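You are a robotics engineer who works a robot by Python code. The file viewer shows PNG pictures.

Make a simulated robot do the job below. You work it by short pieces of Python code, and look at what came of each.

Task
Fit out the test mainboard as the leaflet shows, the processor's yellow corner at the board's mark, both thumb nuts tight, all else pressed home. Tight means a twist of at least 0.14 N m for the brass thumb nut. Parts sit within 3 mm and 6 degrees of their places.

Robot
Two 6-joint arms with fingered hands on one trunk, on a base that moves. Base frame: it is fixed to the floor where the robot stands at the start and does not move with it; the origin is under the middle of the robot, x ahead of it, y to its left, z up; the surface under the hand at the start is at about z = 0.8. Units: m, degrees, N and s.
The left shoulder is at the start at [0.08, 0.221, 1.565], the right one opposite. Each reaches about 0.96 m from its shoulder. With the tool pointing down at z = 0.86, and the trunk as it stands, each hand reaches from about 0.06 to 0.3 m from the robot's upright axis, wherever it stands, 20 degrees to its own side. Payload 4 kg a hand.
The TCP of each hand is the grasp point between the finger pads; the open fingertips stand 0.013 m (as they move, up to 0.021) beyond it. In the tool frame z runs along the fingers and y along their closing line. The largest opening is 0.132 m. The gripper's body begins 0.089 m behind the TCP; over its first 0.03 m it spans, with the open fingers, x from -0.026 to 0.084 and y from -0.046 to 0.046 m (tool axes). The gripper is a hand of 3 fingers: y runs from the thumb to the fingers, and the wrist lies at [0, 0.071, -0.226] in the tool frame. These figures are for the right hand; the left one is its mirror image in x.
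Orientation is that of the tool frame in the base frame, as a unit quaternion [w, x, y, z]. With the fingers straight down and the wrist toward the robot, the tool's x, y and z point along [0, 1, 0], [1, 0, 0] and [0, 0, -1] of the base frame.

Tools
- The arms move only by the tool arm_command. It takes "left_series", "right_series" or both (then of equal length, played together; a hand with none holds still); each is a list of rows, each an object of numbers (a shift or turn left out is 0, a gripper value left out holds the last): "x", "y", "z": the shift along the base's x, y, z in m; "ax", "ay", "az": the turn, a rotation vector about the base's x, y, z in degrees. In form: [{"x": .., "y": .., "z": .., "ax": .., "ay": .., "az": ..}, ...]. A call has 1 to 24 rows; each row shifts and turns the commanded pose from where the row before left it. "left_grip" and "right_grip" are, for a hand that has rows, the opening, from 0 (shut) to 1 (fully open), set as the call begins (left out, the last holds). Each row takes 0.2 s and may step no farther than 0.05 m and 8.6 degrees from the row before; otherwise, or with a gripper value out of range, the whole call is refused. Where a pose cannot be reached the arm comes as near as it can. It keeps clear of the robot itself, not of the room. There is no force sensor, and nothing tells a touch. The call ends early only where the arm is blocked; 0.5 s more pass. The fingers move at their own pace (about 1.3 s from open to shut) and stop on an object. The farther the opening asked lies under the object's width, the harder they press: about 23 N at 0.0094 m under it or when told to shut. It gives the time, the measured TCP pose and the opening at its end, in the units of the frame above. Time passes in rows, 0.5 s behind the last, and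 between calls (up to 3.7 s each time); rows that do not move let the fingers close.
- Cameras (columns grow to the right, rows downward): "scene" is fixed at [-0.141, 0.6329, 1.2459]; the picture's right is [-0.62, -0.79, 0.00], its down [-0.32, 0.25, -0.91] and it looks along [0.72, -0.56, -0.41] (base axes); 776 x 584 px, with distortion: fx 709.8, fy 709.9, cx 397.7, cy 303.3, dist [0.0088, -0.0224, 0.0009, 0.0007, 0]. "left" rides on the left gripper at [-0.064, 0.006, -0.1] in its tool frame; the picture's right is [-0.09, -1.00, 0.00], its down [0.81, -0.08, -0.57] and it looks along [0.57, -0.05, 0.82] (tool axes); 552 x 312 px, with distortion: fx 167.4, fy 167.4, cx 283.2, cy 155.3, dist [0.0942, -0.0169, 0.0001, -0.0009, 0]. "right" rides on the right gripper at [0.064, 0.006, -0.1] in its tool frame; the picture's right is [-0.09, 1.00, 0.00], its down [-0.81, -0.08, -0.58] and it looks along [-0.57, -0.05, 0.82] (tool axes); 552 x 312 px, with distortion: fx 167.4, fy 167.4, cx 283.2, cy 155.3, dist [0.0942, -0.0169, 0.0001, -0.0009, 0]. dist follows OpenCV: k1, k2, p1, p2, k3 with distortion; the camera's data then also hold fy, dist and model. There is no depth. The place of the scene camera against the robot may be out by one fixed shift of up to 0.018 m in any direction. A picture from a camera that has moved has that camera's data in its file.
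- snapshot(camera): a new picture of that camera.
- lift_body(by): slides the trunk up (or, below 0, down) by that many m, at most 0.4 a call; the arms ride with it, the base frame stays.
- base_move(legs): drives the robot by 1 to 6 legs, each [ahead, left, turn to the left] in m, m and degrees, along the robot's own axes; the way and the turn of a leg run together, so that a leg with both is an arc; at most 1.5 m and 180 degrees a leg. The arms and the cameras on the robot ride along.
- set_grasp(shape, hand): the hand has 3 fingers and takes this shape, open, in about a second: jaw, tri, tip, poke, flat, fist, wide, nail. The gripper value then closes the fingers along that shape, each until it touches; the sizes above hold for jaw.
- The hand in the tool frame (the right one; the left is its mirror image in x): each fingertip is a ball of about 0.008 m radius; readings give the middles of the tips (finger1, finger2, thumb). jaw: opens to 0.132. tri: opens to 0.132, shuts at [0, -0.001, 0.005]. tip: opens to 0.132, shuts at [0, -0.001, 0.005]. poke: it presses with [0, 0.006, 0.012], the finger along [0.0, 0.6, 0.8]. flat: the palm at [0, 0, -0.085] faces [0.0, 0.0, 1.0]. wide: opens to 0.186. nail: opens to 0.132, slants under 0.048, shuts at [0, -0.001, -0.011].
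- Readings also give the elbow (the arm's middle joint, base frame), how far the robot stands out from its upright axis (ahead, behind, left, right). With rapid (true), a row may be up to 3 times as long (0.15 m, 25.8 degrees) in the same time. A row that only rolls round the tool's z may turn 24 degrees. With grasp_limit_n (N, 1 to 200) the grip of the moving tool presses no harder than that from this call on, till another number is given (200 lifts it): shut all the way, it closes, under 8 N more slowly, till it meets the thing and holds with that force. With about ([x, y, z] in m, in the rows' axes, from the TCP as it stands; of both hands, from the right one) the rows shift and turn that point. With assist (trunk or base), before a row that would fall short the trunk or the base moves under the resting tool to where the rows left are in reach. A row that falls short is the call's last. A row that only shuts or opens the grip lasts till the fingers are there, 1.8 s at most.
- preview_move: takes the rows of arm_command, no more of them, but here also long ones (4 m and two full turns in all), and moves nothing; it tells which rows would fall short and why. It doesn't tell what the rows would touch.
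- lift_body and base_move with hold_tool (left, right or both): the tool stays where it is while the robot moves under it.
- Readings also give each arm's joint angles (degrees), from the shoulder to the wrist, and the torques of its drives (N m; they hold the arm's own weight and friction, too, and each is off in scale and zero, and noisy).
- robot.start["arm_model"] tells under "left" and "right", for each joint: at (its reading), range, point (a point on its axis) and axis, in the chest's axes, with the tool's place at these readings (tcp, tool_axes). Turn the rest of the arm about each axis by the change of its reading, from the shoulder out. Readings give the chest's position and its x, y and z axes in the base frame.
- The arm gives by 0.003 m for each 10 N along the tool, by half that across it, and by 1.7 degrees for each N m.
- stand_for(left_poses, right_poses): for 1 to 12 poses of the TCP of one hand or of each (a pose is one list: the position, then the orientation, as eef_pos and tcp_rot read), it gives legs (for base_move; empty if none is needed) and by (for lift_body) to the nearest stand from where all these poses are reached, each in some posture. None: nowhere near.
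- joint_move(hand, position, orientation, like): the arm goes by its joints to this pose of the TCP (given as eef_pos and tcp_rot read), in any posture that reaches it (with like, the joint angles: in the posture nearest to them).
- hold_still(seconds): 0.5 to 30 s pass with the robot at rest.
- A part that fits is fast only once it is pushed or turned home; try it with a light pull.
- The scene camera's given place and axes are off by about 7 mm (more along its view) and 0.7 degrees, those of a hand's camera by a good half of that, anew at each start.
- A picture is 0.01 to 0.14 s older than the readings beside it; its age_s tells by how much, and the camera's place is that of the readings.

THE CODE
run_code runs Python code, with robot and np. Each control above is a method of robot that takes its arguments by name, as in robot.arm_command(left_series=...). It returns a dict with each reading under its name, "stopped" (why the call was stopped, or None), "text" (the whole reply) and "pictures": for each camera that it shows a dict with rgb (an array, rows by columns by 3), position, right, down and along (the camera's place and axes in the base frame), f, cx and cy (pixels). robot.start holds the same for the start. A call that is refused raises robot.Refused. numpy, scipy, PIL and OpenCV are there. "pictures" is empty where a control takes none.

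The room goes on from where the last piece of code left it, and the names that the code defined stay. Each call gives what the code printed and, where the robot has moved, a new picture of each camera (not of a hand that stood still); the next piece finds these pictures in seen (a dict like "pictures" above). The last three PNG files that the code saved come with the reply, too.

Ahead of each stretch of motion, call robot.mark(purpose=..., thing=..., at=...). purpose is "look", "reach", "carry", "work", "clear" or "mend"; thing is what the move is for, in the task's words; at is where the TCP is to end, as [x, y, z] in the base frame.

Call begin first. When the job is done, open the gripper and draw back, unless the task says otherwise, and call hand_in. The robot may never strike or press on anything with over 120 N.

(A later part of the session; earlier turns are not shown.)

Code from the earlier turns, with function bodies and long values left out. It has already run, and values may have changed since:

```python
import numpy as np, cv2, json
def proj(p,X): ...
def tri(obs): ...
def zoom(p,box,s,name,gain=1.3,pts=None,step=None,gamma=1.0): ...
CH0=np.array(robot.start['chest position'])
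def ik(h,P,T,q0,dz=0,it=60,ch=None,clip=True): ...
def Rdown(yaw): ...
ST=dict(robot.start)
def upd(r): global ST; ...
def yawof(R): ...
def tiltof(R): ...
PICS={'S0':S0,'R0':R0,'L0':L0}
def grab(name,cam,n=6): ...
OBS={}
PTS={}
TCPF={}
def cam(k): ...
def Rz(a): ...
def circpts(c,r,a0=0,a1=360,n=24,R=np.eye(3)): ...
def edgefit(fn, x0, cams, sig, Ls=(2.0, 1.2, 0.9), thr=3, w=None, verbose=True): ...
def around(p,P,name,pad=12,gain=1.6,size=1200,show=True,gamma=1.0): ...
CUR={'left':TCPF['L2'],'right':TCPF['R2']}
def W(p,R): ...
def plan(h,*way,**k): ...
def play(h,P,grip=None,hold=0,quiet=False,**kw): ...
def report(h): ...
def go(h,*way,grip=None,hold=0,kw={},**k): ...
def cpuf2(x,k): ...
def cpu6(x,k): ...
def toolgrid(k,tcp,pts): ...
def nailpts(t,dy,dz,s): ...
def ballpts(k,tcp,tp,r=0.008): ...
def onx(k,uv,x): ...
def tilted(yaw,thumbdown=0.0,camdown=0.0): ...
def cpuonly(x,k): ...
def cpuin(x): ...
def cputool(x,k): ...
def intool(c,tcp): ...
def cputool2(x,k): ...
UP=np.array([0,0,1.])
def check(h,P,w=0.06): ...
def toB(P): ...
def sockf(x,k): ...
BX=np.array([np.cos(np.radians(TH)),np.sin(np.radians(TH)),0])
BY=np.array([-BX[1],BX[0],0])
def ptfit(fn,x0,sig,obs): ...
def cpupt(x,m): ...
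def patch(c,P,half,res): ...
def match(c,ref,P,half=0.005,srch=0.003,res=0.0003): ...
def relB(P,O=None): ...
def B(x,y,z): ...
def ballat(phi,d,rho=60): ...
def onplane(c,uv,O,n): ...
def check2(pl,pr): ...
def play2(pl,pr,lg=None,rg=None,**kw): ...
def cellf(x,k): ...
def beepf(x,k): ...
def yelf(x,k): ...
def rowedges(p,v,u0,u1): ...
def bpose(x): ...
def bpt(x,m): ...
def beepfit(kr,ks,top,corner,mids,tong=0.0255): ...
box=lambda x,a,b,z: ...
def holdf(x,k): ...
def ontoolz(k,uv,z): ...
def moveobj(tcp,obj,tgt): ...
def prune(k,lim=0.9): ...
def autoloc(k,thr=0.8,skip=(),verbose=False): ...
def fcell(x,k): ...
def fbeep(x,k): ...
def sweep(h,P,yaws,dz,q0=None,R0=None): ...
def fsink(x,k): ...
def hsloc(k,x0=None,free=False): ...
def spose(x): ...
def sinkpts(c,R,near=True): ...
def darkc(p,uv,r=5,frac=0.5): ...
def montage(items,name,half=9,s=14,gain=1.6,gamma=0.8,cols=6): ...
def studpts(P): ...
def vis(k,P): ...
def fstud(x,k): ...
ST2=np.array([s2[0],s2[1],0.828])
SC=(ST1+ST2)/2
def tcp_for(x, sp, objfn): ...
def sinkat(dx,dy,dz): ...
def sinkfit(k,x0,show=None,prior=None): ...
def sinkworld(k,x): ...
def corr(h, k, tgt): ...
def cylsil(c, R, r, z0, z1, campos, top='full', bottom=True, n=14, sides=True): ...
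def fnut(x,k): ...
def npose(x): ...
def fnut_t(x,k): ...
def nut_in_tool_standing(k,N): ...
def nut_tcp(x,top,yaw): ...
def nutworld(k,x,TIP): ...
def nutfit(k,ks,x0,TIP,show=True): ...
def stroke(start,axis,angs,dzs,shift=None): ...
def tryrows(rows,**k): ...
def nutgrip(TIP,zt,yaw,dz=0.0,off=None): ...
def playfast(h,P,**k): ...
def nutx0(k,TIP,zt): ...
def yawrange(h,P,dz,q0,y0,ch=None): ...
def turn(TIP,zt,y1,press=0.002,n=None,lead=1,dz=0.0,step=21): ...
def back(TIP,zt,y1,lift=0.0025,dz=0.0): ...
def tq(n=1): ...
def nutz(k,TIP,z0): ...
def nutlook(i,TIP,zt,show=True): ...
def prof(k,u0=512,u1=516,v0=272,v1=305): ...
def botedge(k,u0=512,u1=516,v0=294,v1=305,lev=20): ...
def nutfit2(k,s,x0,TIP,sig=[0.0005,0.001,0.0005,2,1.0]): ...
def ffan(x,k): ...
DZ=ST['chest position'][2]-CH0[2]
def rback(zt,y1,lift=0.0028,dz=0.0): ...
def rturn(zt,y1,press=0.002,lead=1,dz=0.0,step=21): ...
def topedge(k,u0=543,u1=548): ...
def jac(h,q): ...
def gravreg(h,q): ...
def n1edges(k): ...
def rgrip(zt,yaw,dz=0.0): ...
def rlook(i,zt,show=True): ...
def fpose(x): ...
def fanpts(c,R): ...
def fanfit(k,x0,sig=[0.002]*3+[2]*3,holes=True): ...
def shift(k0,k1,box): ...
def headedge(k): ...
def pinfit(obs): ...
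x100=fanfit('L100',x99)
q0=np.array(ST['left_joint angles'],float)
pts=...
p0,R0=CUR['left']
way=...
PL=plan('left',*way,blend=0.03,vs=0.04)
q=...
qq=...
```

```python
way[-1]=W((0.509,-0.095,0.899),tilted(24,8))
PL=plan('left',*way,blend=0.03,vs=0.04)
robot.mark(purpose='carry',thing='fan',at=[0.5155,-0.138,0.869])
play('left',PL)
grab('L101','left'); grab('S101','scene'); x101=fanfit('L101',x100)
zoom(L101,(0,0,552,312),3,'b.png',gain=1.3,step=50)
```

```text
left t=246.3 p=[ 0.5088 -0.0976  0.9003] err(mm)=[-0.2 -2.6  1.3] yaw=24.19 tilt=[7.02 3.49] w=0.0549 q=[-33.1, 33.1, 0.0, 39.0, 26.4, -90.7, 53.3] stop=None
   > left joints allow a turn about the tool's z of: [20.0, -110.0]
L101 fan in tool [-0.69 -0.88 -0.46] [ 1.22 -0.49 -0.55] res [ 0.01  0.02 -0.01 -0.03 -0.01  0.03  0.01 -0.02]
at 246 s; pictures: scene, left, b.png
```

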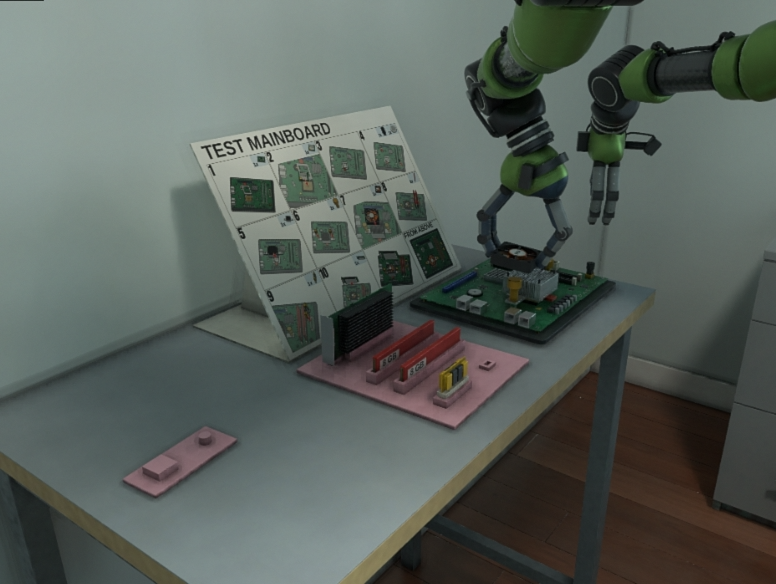

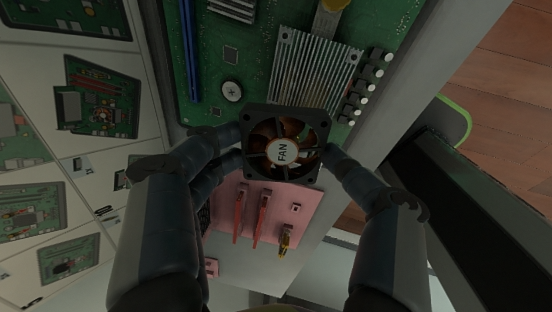

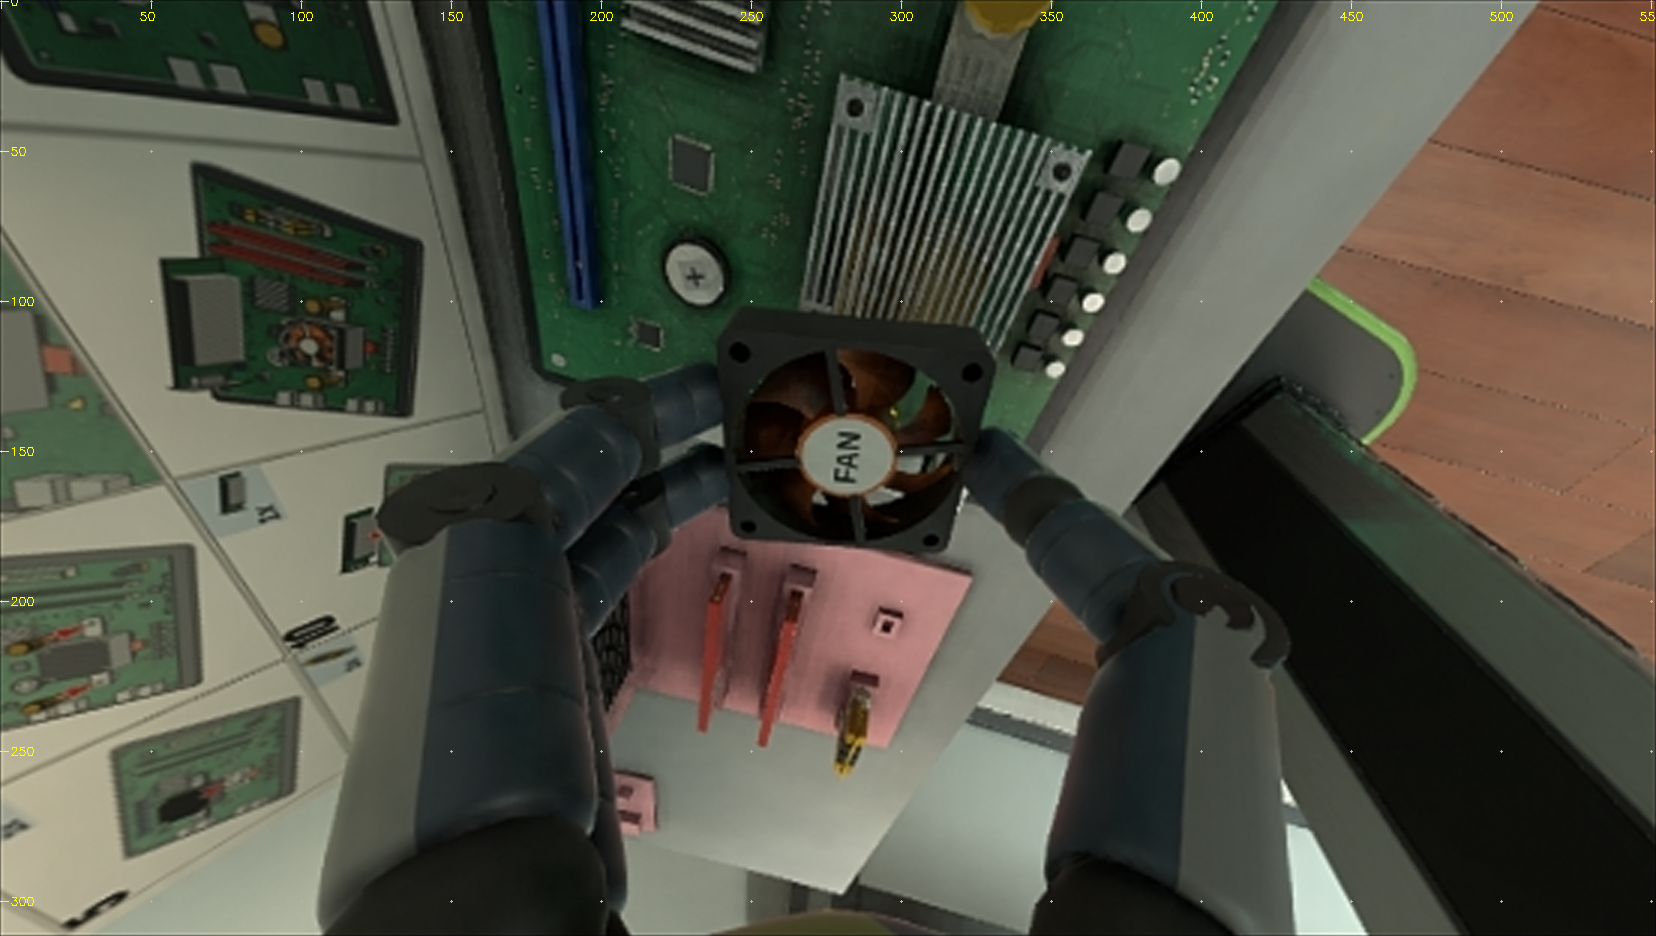

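```python
autoloc('L101',thr=0.75,skip=('yel','hold_c','mark'))
xp=pinfit([('L101',[1,2])])
r=upd(robot.lift_body(by=-0.125,hold_tool='both')); report('left'); report('right')
DZ=ST['chest position'][2]-CH0[2]; print(DZ)
grab('L102','left'); x102=fanfit('L102',x101); autoloc('L102',thr=0.75,skip=('yel','hold_c','mark'))
xp=pinfit([('L102',[1,2])])
```

```text
L101 tcp [ 0.5089 -0.0967  0.8998] vs reading [0.  0.6 0.3] yaw 24.13 [7.03 3.42] n 10 rms 0.37
[[-0.89  0.88 28.77]] 15.27 [ 0.1  0.  -0.  -0. ]
left t=248.9 p=[ 0.5085 -0.0954  0.9004] err(mm)=[-0.5 -0.4  1.4] yaw=24.19 tilt=[7.02 3.49] w=0.0549 q=[-33.0, 27.4, 0.0, 69.7, 28.8, -113.0, 65.0] stop=None
right t=248.9 p=[ 0.5736 -0.3647  0.8974] err(mm)=[-0.3  0.9  2.5] yaw=135.18 tilt=[ 0.26 -0.02] w=0.0300 q=[11.8, 10.7, 0.0, 92.3, -22.0, -68.9, -145.3] stop=None
-0.1201000000000001
L102 fan in tool [-0.71 -0.94 -0.39] [ 1.03 -0.5  -0.47] res [ 0.02  0.02 -0.01 -0.02 -0.    0.02 -0.   -0.01]
L102 tcp [ 0.5091 -0.0955  0.8997] vs reading [ 0.5 -0.5  0.1] yaw 24.15 [7.01 3.47] n 8 rms 0.28
[[-0.45  1.16 28.59]] 15.31 [-0.1 -0.   0.1  0. ]
at 249 s; pictures: scene
```

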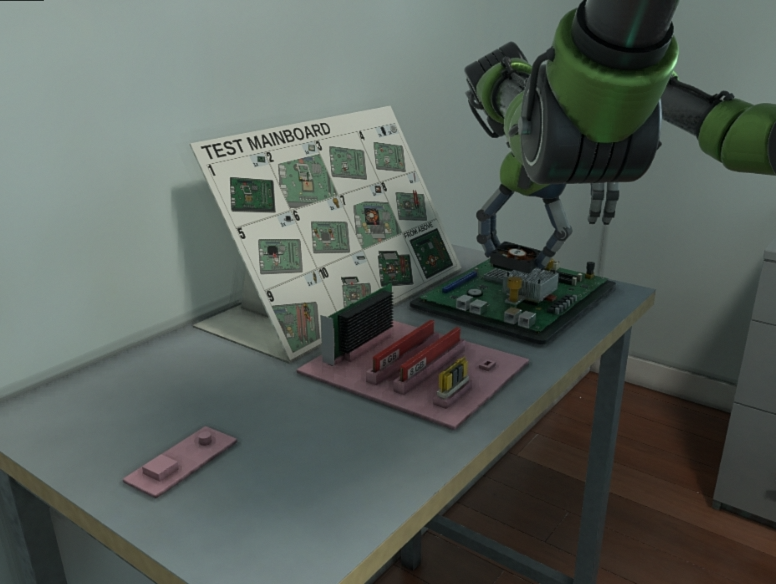

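```python
PC=np.array([xp[0],xp[1],0])+0.0001*(-BX-BY); FY=15.3
def fantgt(z,x): return tcp_for(x,(np.array([PC[0],PC[1],z]),Rz(FY)),fpose)
tg=fantgt(0.8795,x102); cmd=corr('left','L102',tg); print(tg[0],cmd[0],yawof(cmd[1]),tiltof(cmd[1]))
mid=(cmd[0]+[-0.001,0.006,0.013],cmd[1])
PL=plan('left',mid,cmd,blend=0.008,vs=0.02,va=4)
check('left',PL)
play('left',PL)
grab('L103','left'); x103=fanfit('L103',x102); autoloc('L103',thr=0.75,skip=('yel','hold_c','mark'))
def fanworld(k,x):
    P,R=TCPF[k]; c,F=fpose(x); return P+R@c,R@F
c,F=fanworld('L103',x103); print('fan rel pins',relB(c,PC),'yaw',np.degrees(np.arctan2(F[1,0],F[0,0])),'up',F[:,2]@BX,F[:,2]@BY)
zoom(L103,(150,0,450,220),5,'b.png',gain=1.5,step=20,gamma=0.8)
```

```text
[ 0.5155 -0.136   0.8791] [ 0.5154 -0.1355  0.8785] 14.676016312988473 [1.1007 0.4789]
rows 6 max [0.011 3.548] leaf (np.float64(0.131), np.float64(0.233))
every row is in reach
left t=250.5 p=[ 0.5142 -0.1365  0.879 ] err(mm)=[-1.2 -1.   0.5] yaw=14.79 tilt=[1.15 0.56] w=0.0549 q=[-34.4, 38.5, 0.0, 46.5, 30.2, -109.9, 53.3] stop=None
   > left joints allow a turn about the tool's z of: [220.0, -120.0]
L103 fan in tool [-0.64 -1.49 -0.25] [ 0.67 -0.63 -0.58] res [-0.07  0.01  0.02 -0.03 -0.04  0.05  0.1  -0.04]
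L103 tcp [ 0.5151 -0.1366  0.8785] vs reading [ 0.7 -0.3 -0.6] yaw 14.65 [1.05 0.5 ] n 7 rms 0.41
fan rel pins [[ -1.09  -0.36 878.75]] yaw 15.230092595596883 up -0.008110602775596523 0.00734406412253864
at 251 s; pictures: scene, left, b.png
```

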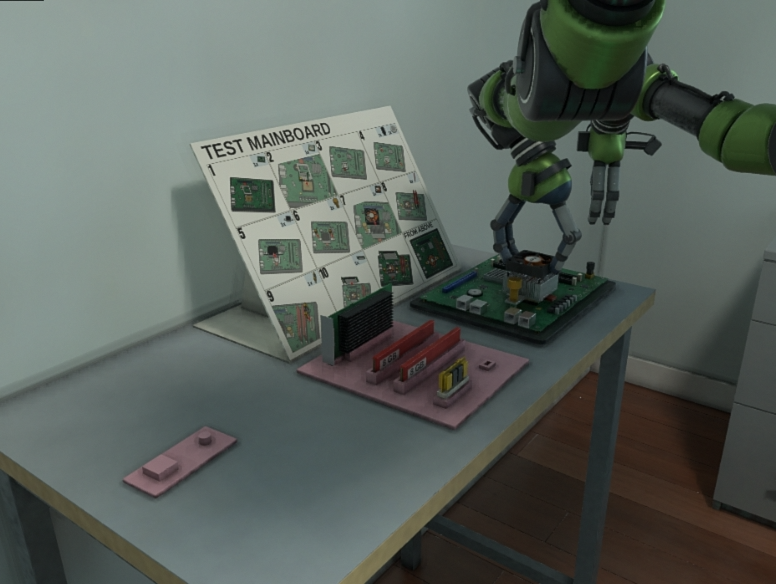

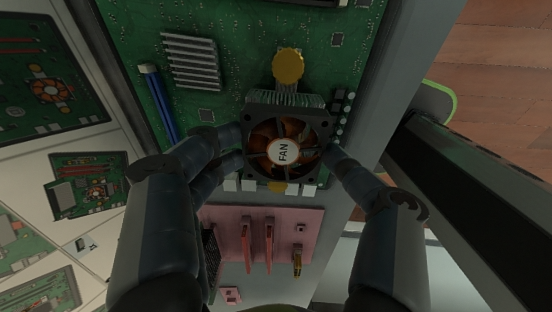

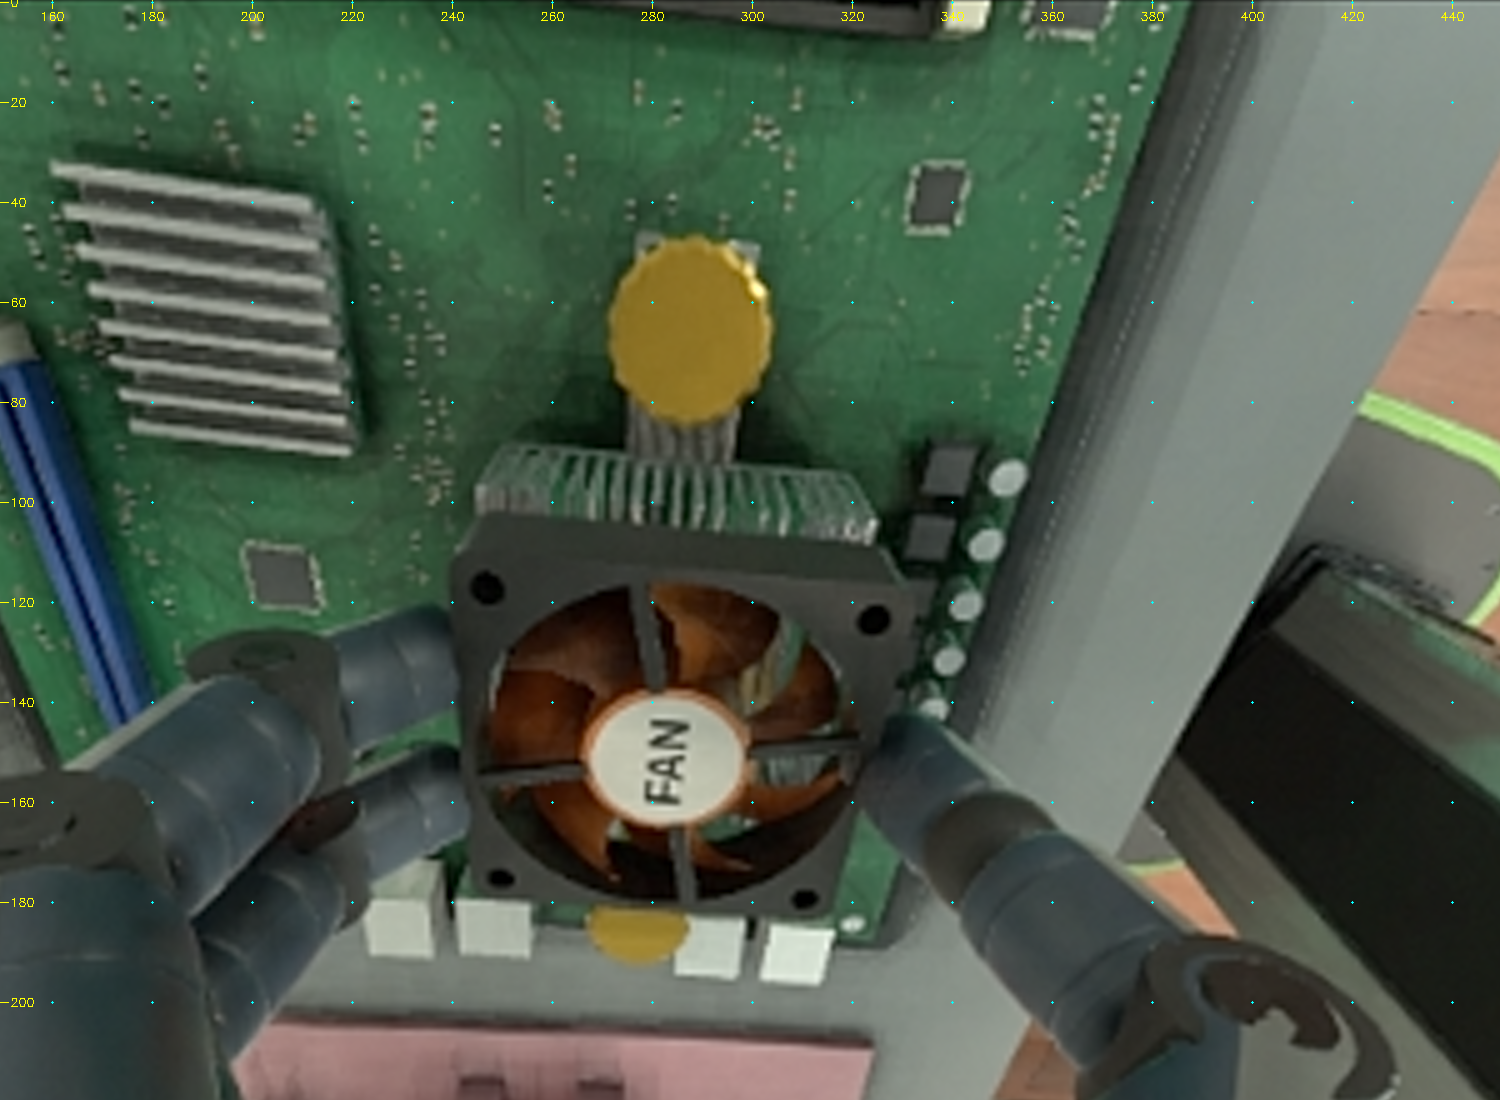

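```python
def sq(c,z,a=0.06): return np.array([np.array([c[0],c[1],z])+Rz(FY)@[sx*a/2,sy*a/2,0] for sx,sy in ((1,-1),(-1,-1))])
pts=np.vstack([sq(PC,0.8535),[c+F@[sx*0.03,-0.03,-0.015] for sx in(1,-1)],[c+F@[sx*0.03,-0.03,0] for sx in(1,-1)]])
around(cam('L103'),pts,'a.png',pad=10,gain=1.6,size=1500,gamma=0.8)
pts2=np.vstack([sq(PC,0.8535),sq(PC,0.8567,0.05)])
around(cam('L102'),pts2,'b.png',pad=10,gain=1.4,size=1500,gamma=0.8)
```

```text
at 251 s; pictures: a.png, b.png
```

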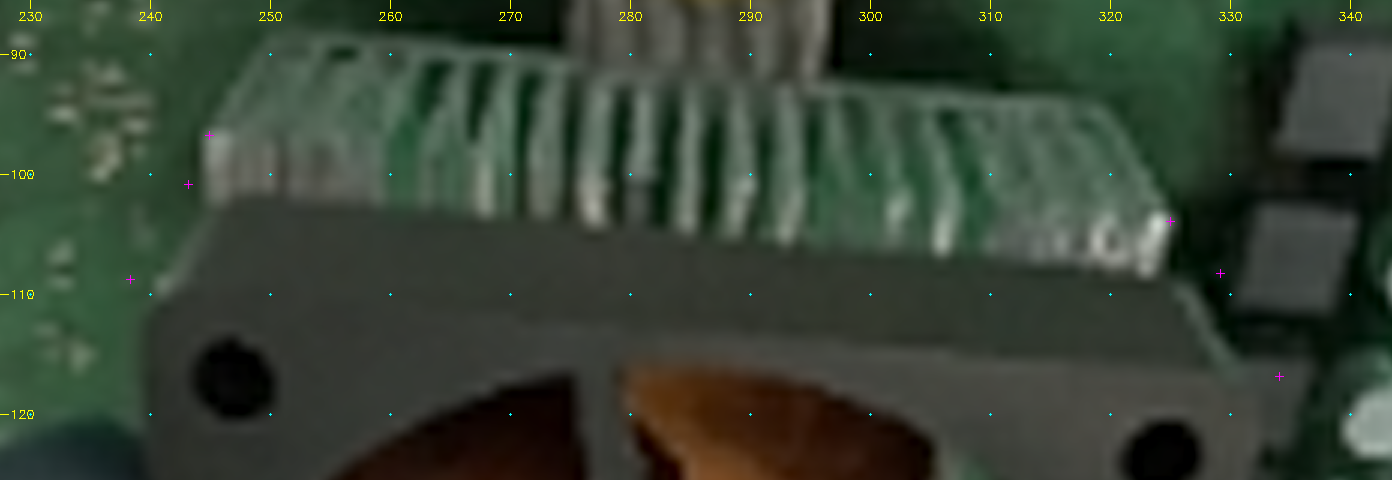

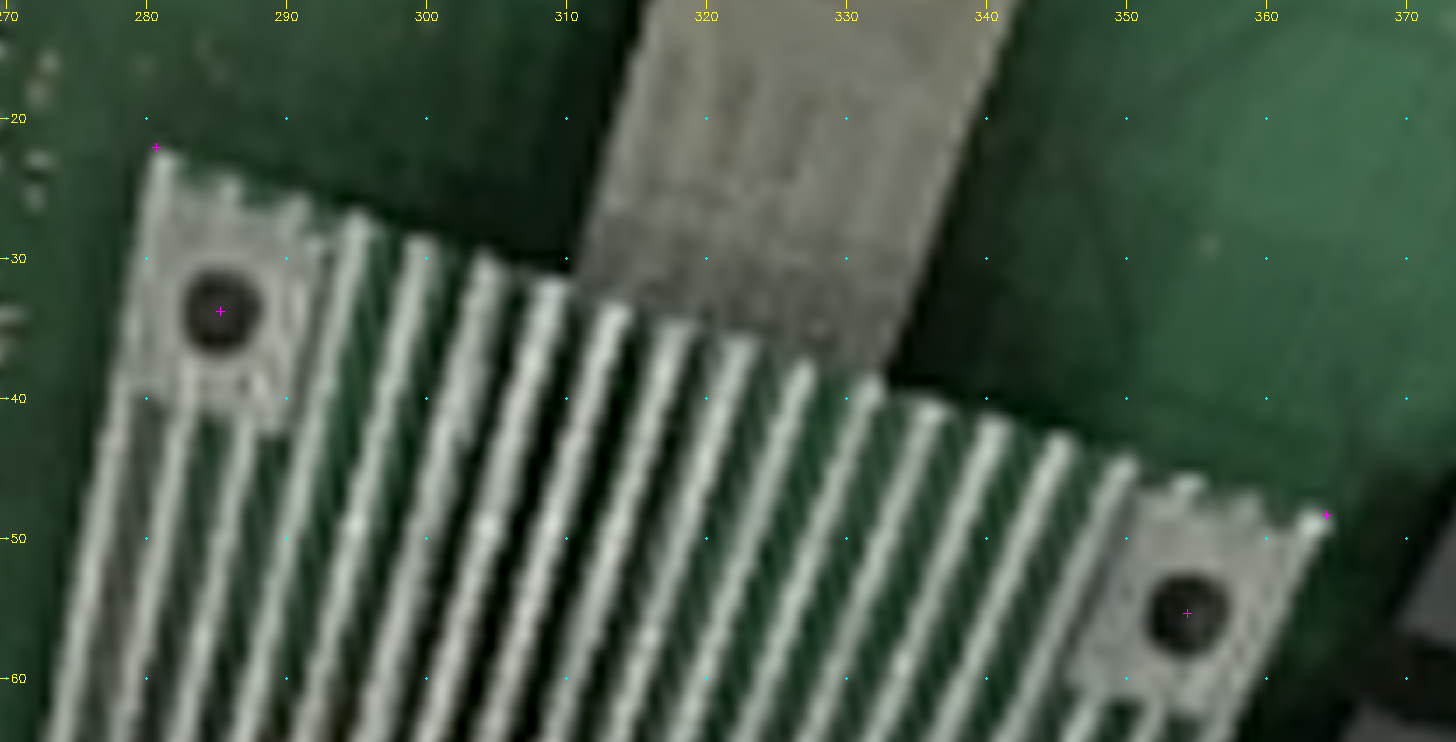

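```python
tq0=np.array(ST['left_joint torques'])
tg=fantgt(0.8755,x103); cmd=corr('left','L103',tg); print(((cmd[0]-CUR['left'][0])*1e3).round(2))
go('left',cmd,n=2)
grab('L104','left'); x104=fanfit('L104',x103); autoloc('L104',thr=0.75,skip=('yel','hold_c','mark'))
def fanrep(k,x):
    c,F=fanworld(k,x); print('fan top rel pins',relB(c,PC),'bottom',relB(c-0.015*F[:,2],PC),'yaw %.2f'%np.degrees(np.arctan2(F[1,0],F[0,0])),'lean',np.degrees([F[:,2]@BX,F[:,2]@BY]).round(2),'dq',(np.array(ST['left_joint torques'])-tq0).round(2)); return c,F
c,F=fanrep('L104',x104)
```

```text
[ 0.95  0.64 -3.26]
left t=251.3 p=[ 0.5161 -0.1349  0.875 ] err(mm)=[-0.3 -0.  -0.2] yaw=14.86 tilt=[0.56 0.73] w=0.0549 q=[-34.3, 39.6, 0.0, 43.9, 29.9, -109.1, 52.7] stop=None
   > left joints allow a turn about the tool's z of: [220.0, -120.0]
L104 fan in tool [-0.66 -1.49 -0.28] [ 0.68 -0.7  -0.59] res [-0.06  0.01  0.02 -0.03 -0.04  0.06  0.09 -0.05]
L104 tcp [ 0.5167 -0.1362  0.8748] vs reading [ 0.4 -0.5 -0.6] yaw 14.79 [0.54 0.8 ] n 8 rms 0.47
fan top rel pins [[  0.59  -0.39 875.01]] bottom [[  0.6   -0.41 860.01]] yaw 15.38 lean [-0.05  0.07] dq [ 1.23  0.02 -0.27 -0.14  0.08 -0.01 -0.03]
at 251 s; pictures: scene, left
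```

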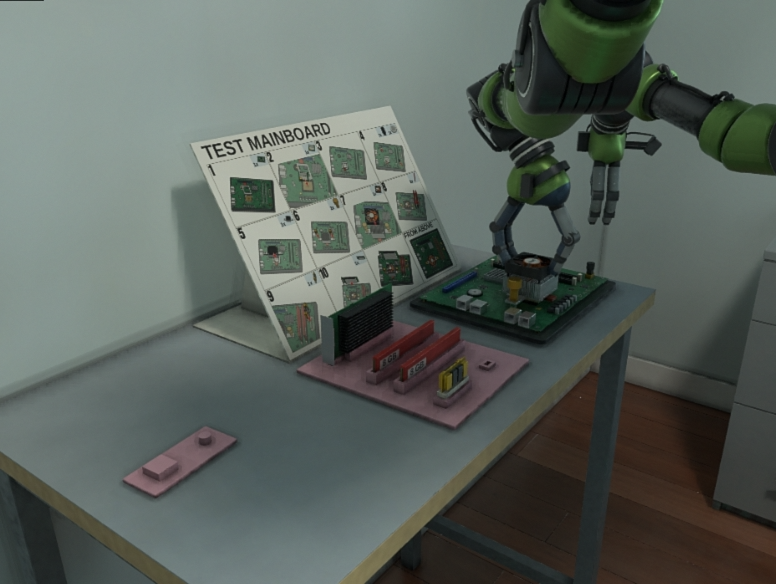

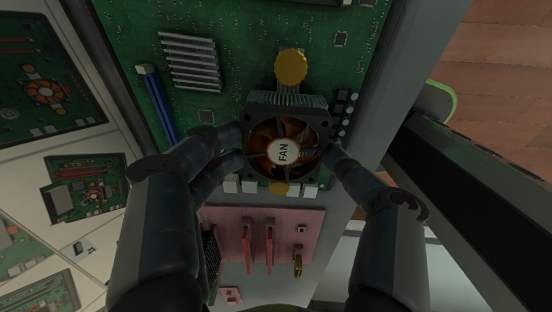

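```python
p,R=CUR['left']
tq0=np.array(ST['left_joint torques'])
play('left',[(p,R),(p-0.0005*BX+0.0003*BY-0.002*UP,R),(p-0.0005*BX+0.0003*BY-0.005*UP,R),(p-0.0005*BX+0.0003*BY-0.008*UP,R)])
grab('L105','left'); x105=fanfit('L105',x104); autoloc('L105',thr=0.75,skip=('yel','hold_c','mark')); c,F=fanrep('L105',x105)
zoom(L105,(200,40,380,200),8,'b.png',gain=1.5,step=20,gamma=0.8)
```

```text
left t=252.3 p=[ 0.5164 -0.1362  0.8694] err(mm)=[ 0.6 -1.5  2.2] yaw=14.79 tilt=[0.56 0.73] w=0.0549 q=[-34.3, 40.3, 0.0, 41.5, 29.6, -107.6, 51.8] stop=None
   > left joints allow a turn about the tool's z of: [40.0, -120.0]
L105 fan in tool [-0.62 -1.49 -0.47] [ 0.84 -0.88 -0.57] res [ 0.01  0.04 -0.01 -0.06 -0.02  0.06  0.03 -0.05]
L105 tcp [ 0.5161 -0.1373  0.8692] vs reading [-0.3 -0.8  0.2] yaw 14.77 [0.49 0.76] n 5 rms 0.47
fan top rel pins [[ -0.34  -1.3  869.67]] bottom [[ -0.38  -1.37 854.67]] yaw 15.35 lean [0.16 0.28] dq [-0.83 -1.55 -0.03 -1.08 -0.03 -0.11  0.01]
at 252 s; pictures: scene, left, b.png
```

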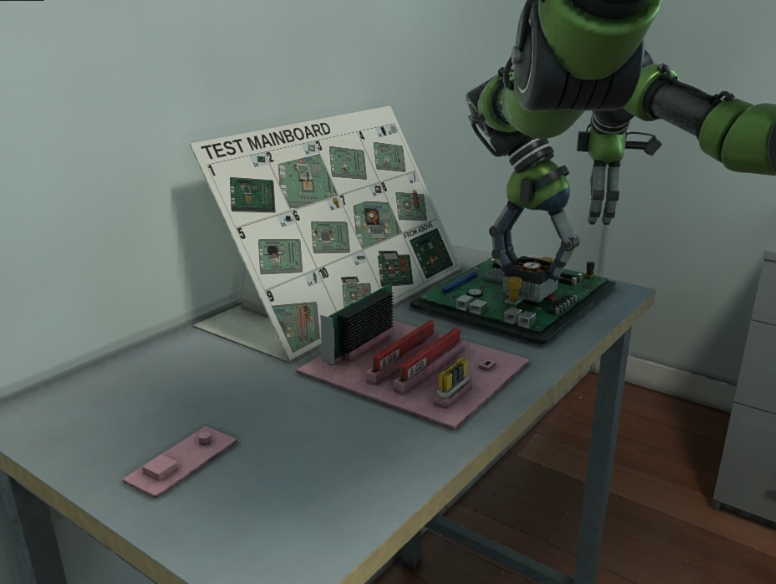

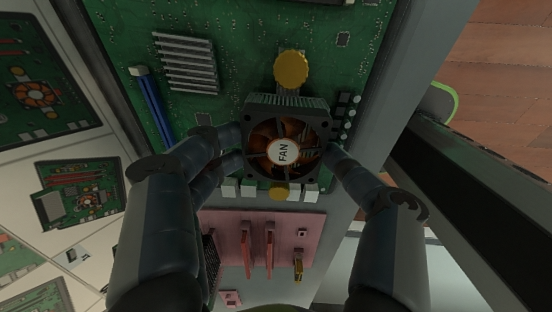

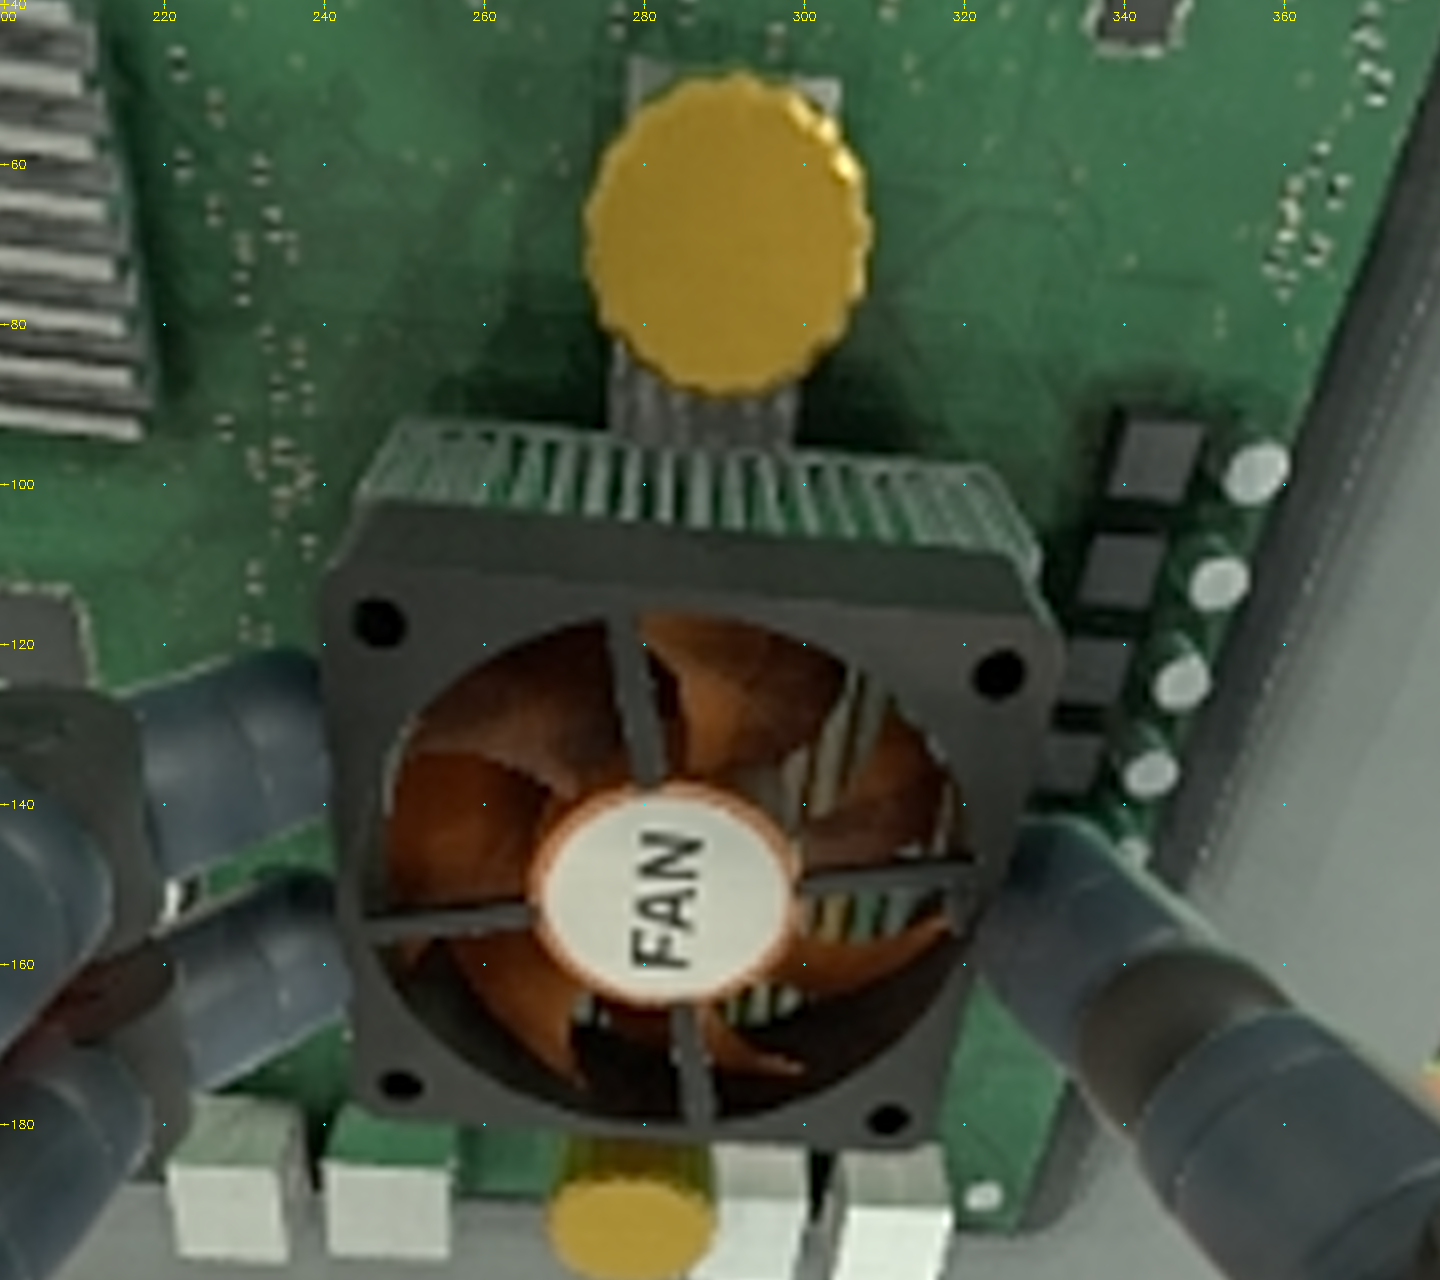

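```python
for k in ('L103','L104','L105'):
    def fn(x,kk): return circpts([x[0],x[1],0.8635],x[2],n=40)
    x=edgefit(fn,[ST2[0],ST2[1],0.0098],{k:cam(k)},[0.002,0.002,0.001],verbose=False)
    print(k,relB(np.array([x[0],x[1],0.8635]),ST2),round(x[2]*1e3,2),[n for n in OBS if k in OBS[n]])
print(list(PTS.keys()))
pts=np.vstack([sq(PC,0.8535),sq(PC,0.828),sq(PC,0.824)])
around(cam('L105'),pts,'a.png',pad=10,gain=1.8,size=1500,gamma=0.8)
grab('S105','scene',n=10); around(cam('S105'),np.vstack([sq(PC,0.8535),sq(PC+0.06*BY,0.8535),sq(PC+0.06*BY,0.8685)]),'b.png',pad=14,gain=1.8,size=1200,gamma=0.8)
```

```text
L103 [[ 0.07 -0.21 35.5 ]] 9.8 ['chipD', 'smd3', 'smd4', 'smd5', 'smd7', 'smdb2', 'smdb5']
L104 [[ 0.16 -0.2  35.5 ]] 9.83 ['chipD', 'smd3', 'smd4', 'smd5', 'smd7', 'smdb3', 'smdb5', 'smdb6']
L105 [[-0.7  -0.93 35.5 ]] 9.86 ['smd3', 'smd6', 'smdb3', 'smdb5', 'smdb6']
['cell', 'post', 'mat1', 'mat2', 'mat3', 'mat4', 'ihs1', 'ihs3', 'ihs4', 'hs_hole', 'pinA', 'pinB', 'pinC', 'pinD', 'sock_c', 'hold_c', 'mark', 'latch_a0', 'latch_b0', 'latch_b1', 'pci_l', 'yel', 'stud1', 'stud2', 'hs_hole2', 'ihs2', 'latch_a1', 'screwNR', 'screwFR', 'screwFL', 'key_a', 'key_b', 'chipA', 'chipB', 'chipC', 'chipD', 'atxFL', 'atxFR', 'atxNR', 'atxNL', 'beep', 'smd0', 'smd1', 'smd2', 'smd3', 'smd4', 'smd5', 'smd6', 'smd7', 'smd8', 'smd9', 'smd10', 'smd11', 'smd12', 'smd13', 'smd14', 'smd15', 'bmNR', 'bmNL', 'chipE', 'smdb0', 'smdb1', 'smdb2', 'smdb3', 'smdb4', 'smdb5', 'smdb6', 'smdb7', 'smdb8']
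at 252 s; pictures: a.png, b.png
```

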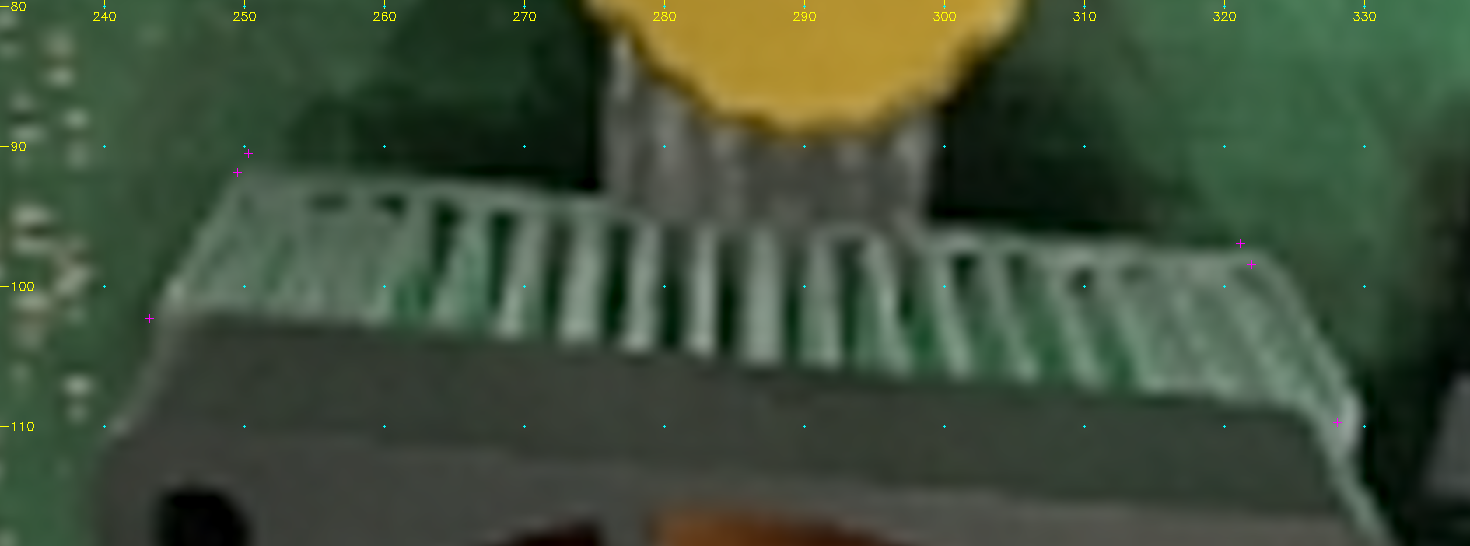

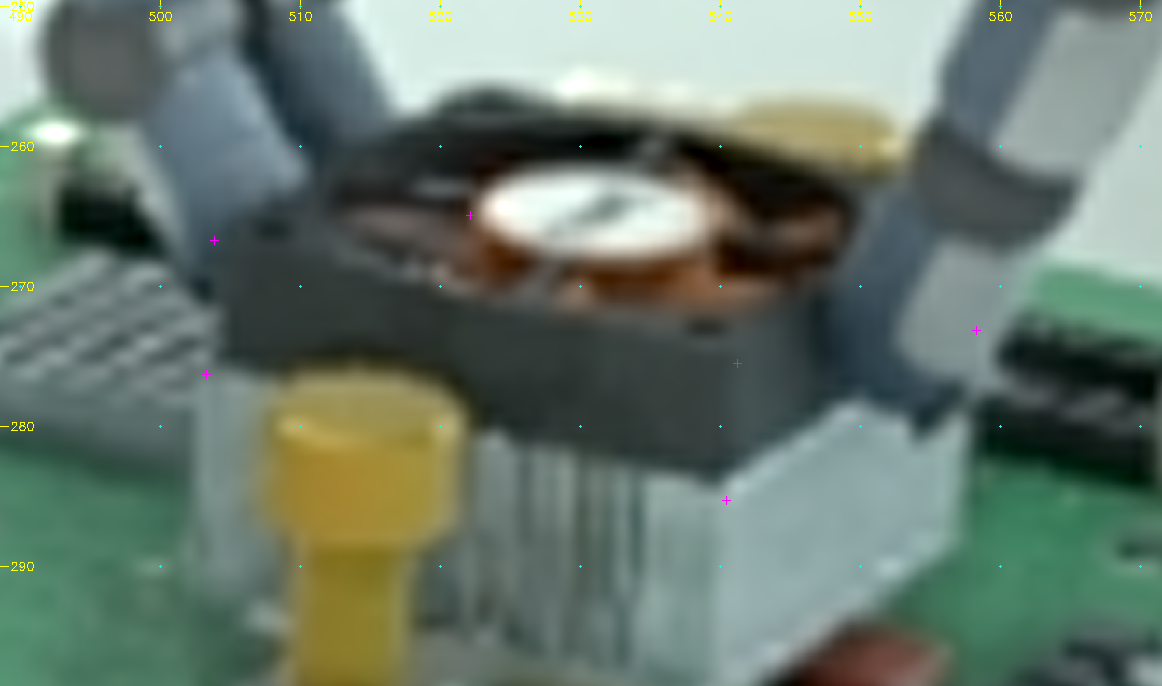

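```python
robot.mark(purpose='work',thing='fan',at=[0.5163,-0.1362,0.868])
p,R=CUR['left']
play('left',[(p,R),(p-0.001*UP,R),(p-0.004*UP,R),(p-0.007*UP,R),(p-0.009*UP,R)],grip=0.0,grasp_limit_n=22)
grab('L106','left'); x106=fanfit('L106',x105); autoloc('L106',thr=0.7,skip=('yel','hold_c','mark')); c,F=fanrep('L106',x106)
def nutref(k):
    def fn(x,kk): return circpts([x[0],x[1],x[2]],0.00982,n=40)
    x=edgefit(fn,[ST2[0],ST2[1],0.8635],{k:cam(k)},[0.002,0.002,0.002],verbose=False); return relB(x,ST2)[0]-[0,0,35.5]
for k in ('L104','L105','L106'): print(k,nutref(k))
grab('S106','scene',n=10); around(cam('S106'),np.vstack([sq(PC,0.8535),sq(PC+0.06*BY,0.8535),sq(PC+0.06*BY,0.8685)]),'b.png',pad=14,gain=1.8,size=1200,gamma=0.8)
zoom(L106,(200,40,380,200),8,'a.png',gain=1.5,step=20,gamma=0.8)
```

```text
left t=253.4 p=[ 0.5143 -0.1365  0.8667] err(mm)=[-1.5 -1.8  8.5] yaw=14.79 tilt=[0.72 0.75] w=0.0539 q=[-34.3, 41.0, 0.0, 39.6, 29.5, -106.7, 51.3] stop=None
   > left joints allow a turn about the tool's z of: [20.0, -120.0]
L106 fan in tool [-0.27 -1.23 -2.05] [ 0.7  -0.85 -0.42] res [ 0.1   0.01 -0.03  0.    0.04 -0.03 -0.11  0.03]
L106 tcp [ 0.5159 -0.1364  0.867 ] vs reading [ 1.3  0.1 -0.3] yaw 14.80 [0.63 0.75] n 6 rms 0.33
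fan top rel pins [[  0.04  -0.1  869.  ]] bottom [[  0.06  -0.17 854.  ]] yaw 15.22 lean [-0.11  0.29] dq [-1.13 -8.65 -0.03 -4.3  -0.79  1.95 -0.39]
L104 [ 0.16 -0.21  0.07]
L105 [-0.69 -1.03  0.7 ]
L106 [ 0.07 -0.27 -0.51]
at 253 s; pictures: scene, b.png, a.png
```

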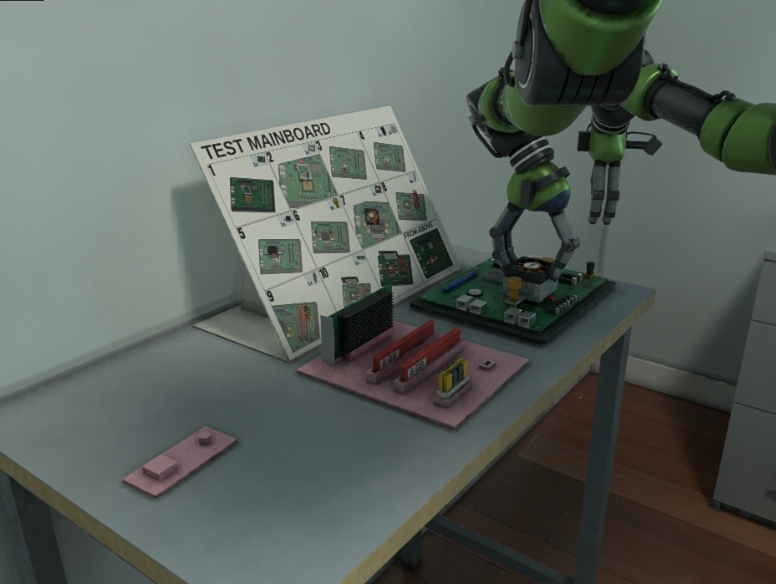

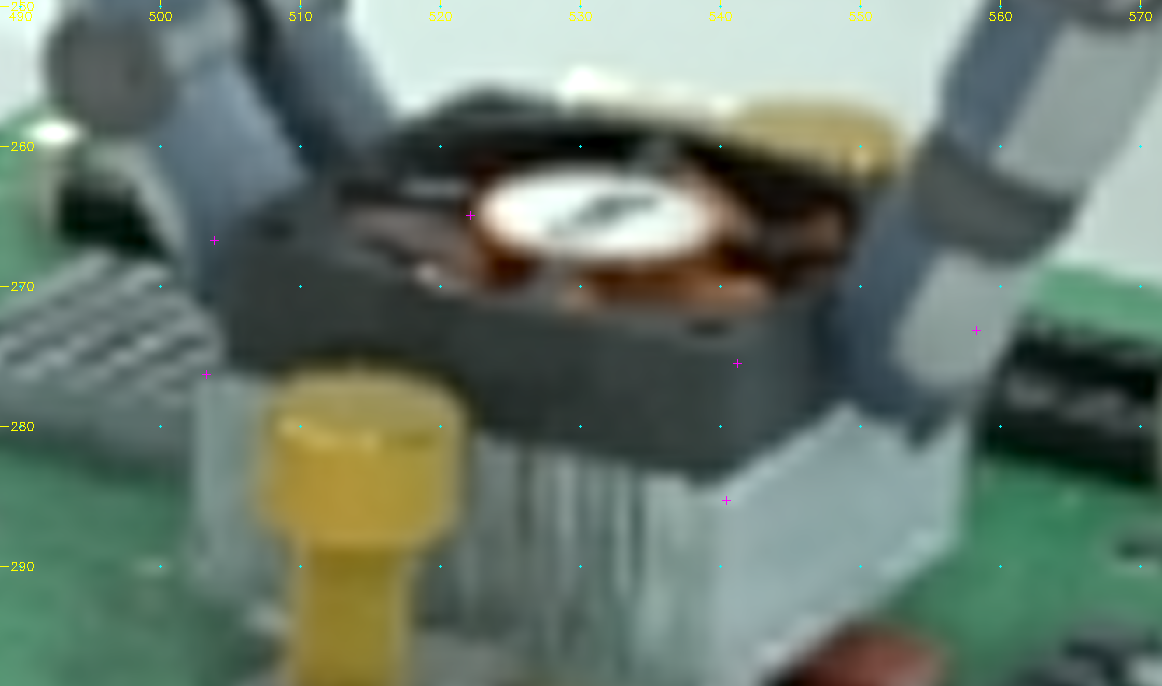

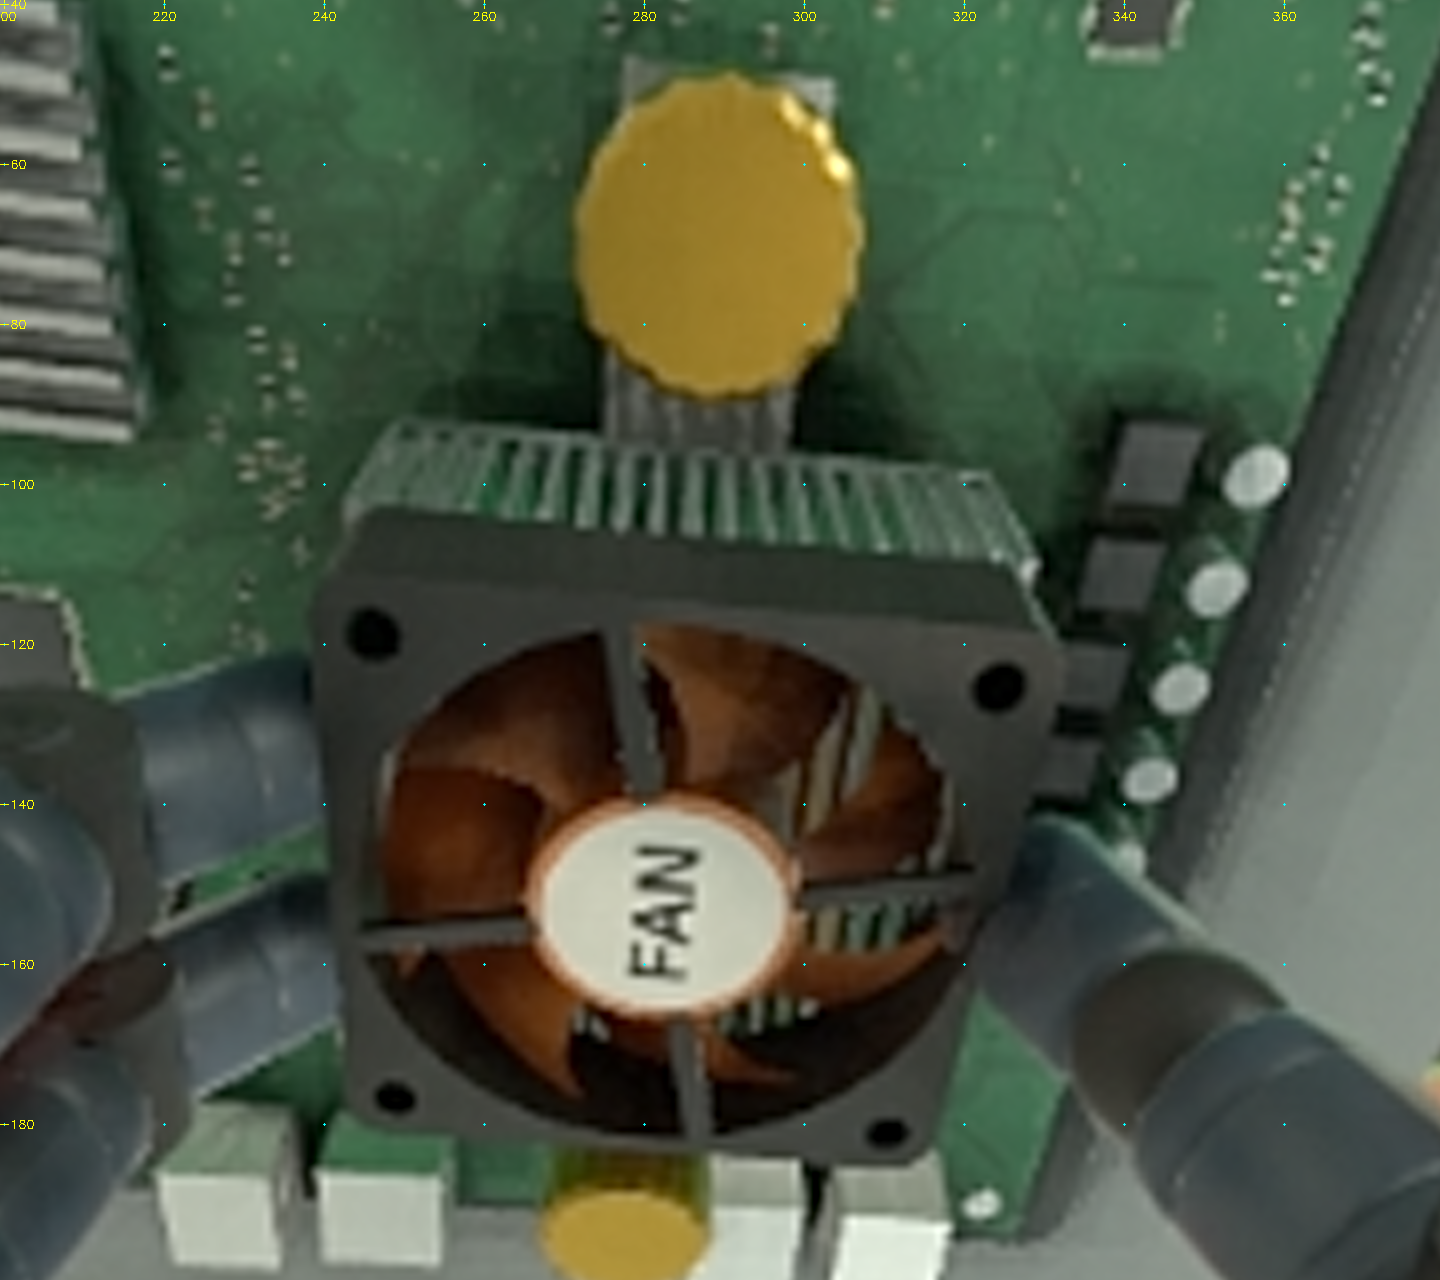

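```python
def shift(a,b,box):
    x0,y0,x1,y1=box
    A=cv2.cvtColor(PICS[a]['f32'].astype(np.float32),cv2.COLOR_RGB2GRAY); Bm=cv2.cvtColor(PICS[b]['f32'].astype(np.float32),cv2.COLOR_RGB2GRAY)
    M=np.array([[1,0,x0],[0,1,y0]],np.float32)
    cc,M=cv2.findTransformECC(A[y0:y1,x0:x1].copy(),Bm,M,cv2.MOTION_TRANSLATION,(3,100,1e-6),None,1)
    return (M[:,2]-[x0,y0]).round(2),round(cc,3)
print('hub',shift('S105','S106',(520,259,543,273)))
print('fan bottom corner',shift('S105','S106',(524,277,549,287)))
print('nut',shift('S105','S106',(506,274,524,292)))
print('sink',shift('S105','S106',(535,287,560,303)))
c=cam('S106'); print('px per mm z',(proj(c,PC+[0,0,0.869])-proj(c,PC+[0,0,0.868])))
# sink top height from L102 and L103 corners
for uv2,uv3 in (((280.7,22.0),(244.4,96.0)),((364.6,48.0),(325.2,103.3))):
    print(tri([(cam('L102'),uv2),(cam('L103'),uv3)]))
# fan height with the nut as the local reference
for k,x in (('L104',x104),('L105',x105),('L106',x106)):
    cc,F=fanworld(k,x); print(k,relB(cc,PC)[0]-nutref(k))
```

```text
hub (array([0.13, 0.16]), 0.994)
fan bottom corner (array([-0.04,  0.14]), 0.988)
nut (array([-0.22,  0.05]), 0.982)
sink (array([-0.01,  0.01]), 0.994)
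px per mm z [[ 0.0496 -0.6371]]
(array([ 0.552 , -0.158 ,  0.8523]), [[-0.3, -0.2], [0.3, 0.1]])
(array([ 0.4935, -0.1741,  0.8526]), [[-0.1, -0.0], [0.1, 0.0]])
L104 [  0.43  -0.18 874.94]
L105 [  0.35  -0.27 868.97]
L106 [ -0.03   0.17 869.51]
at 253 s; pictures: none, as the robot has not moved
```

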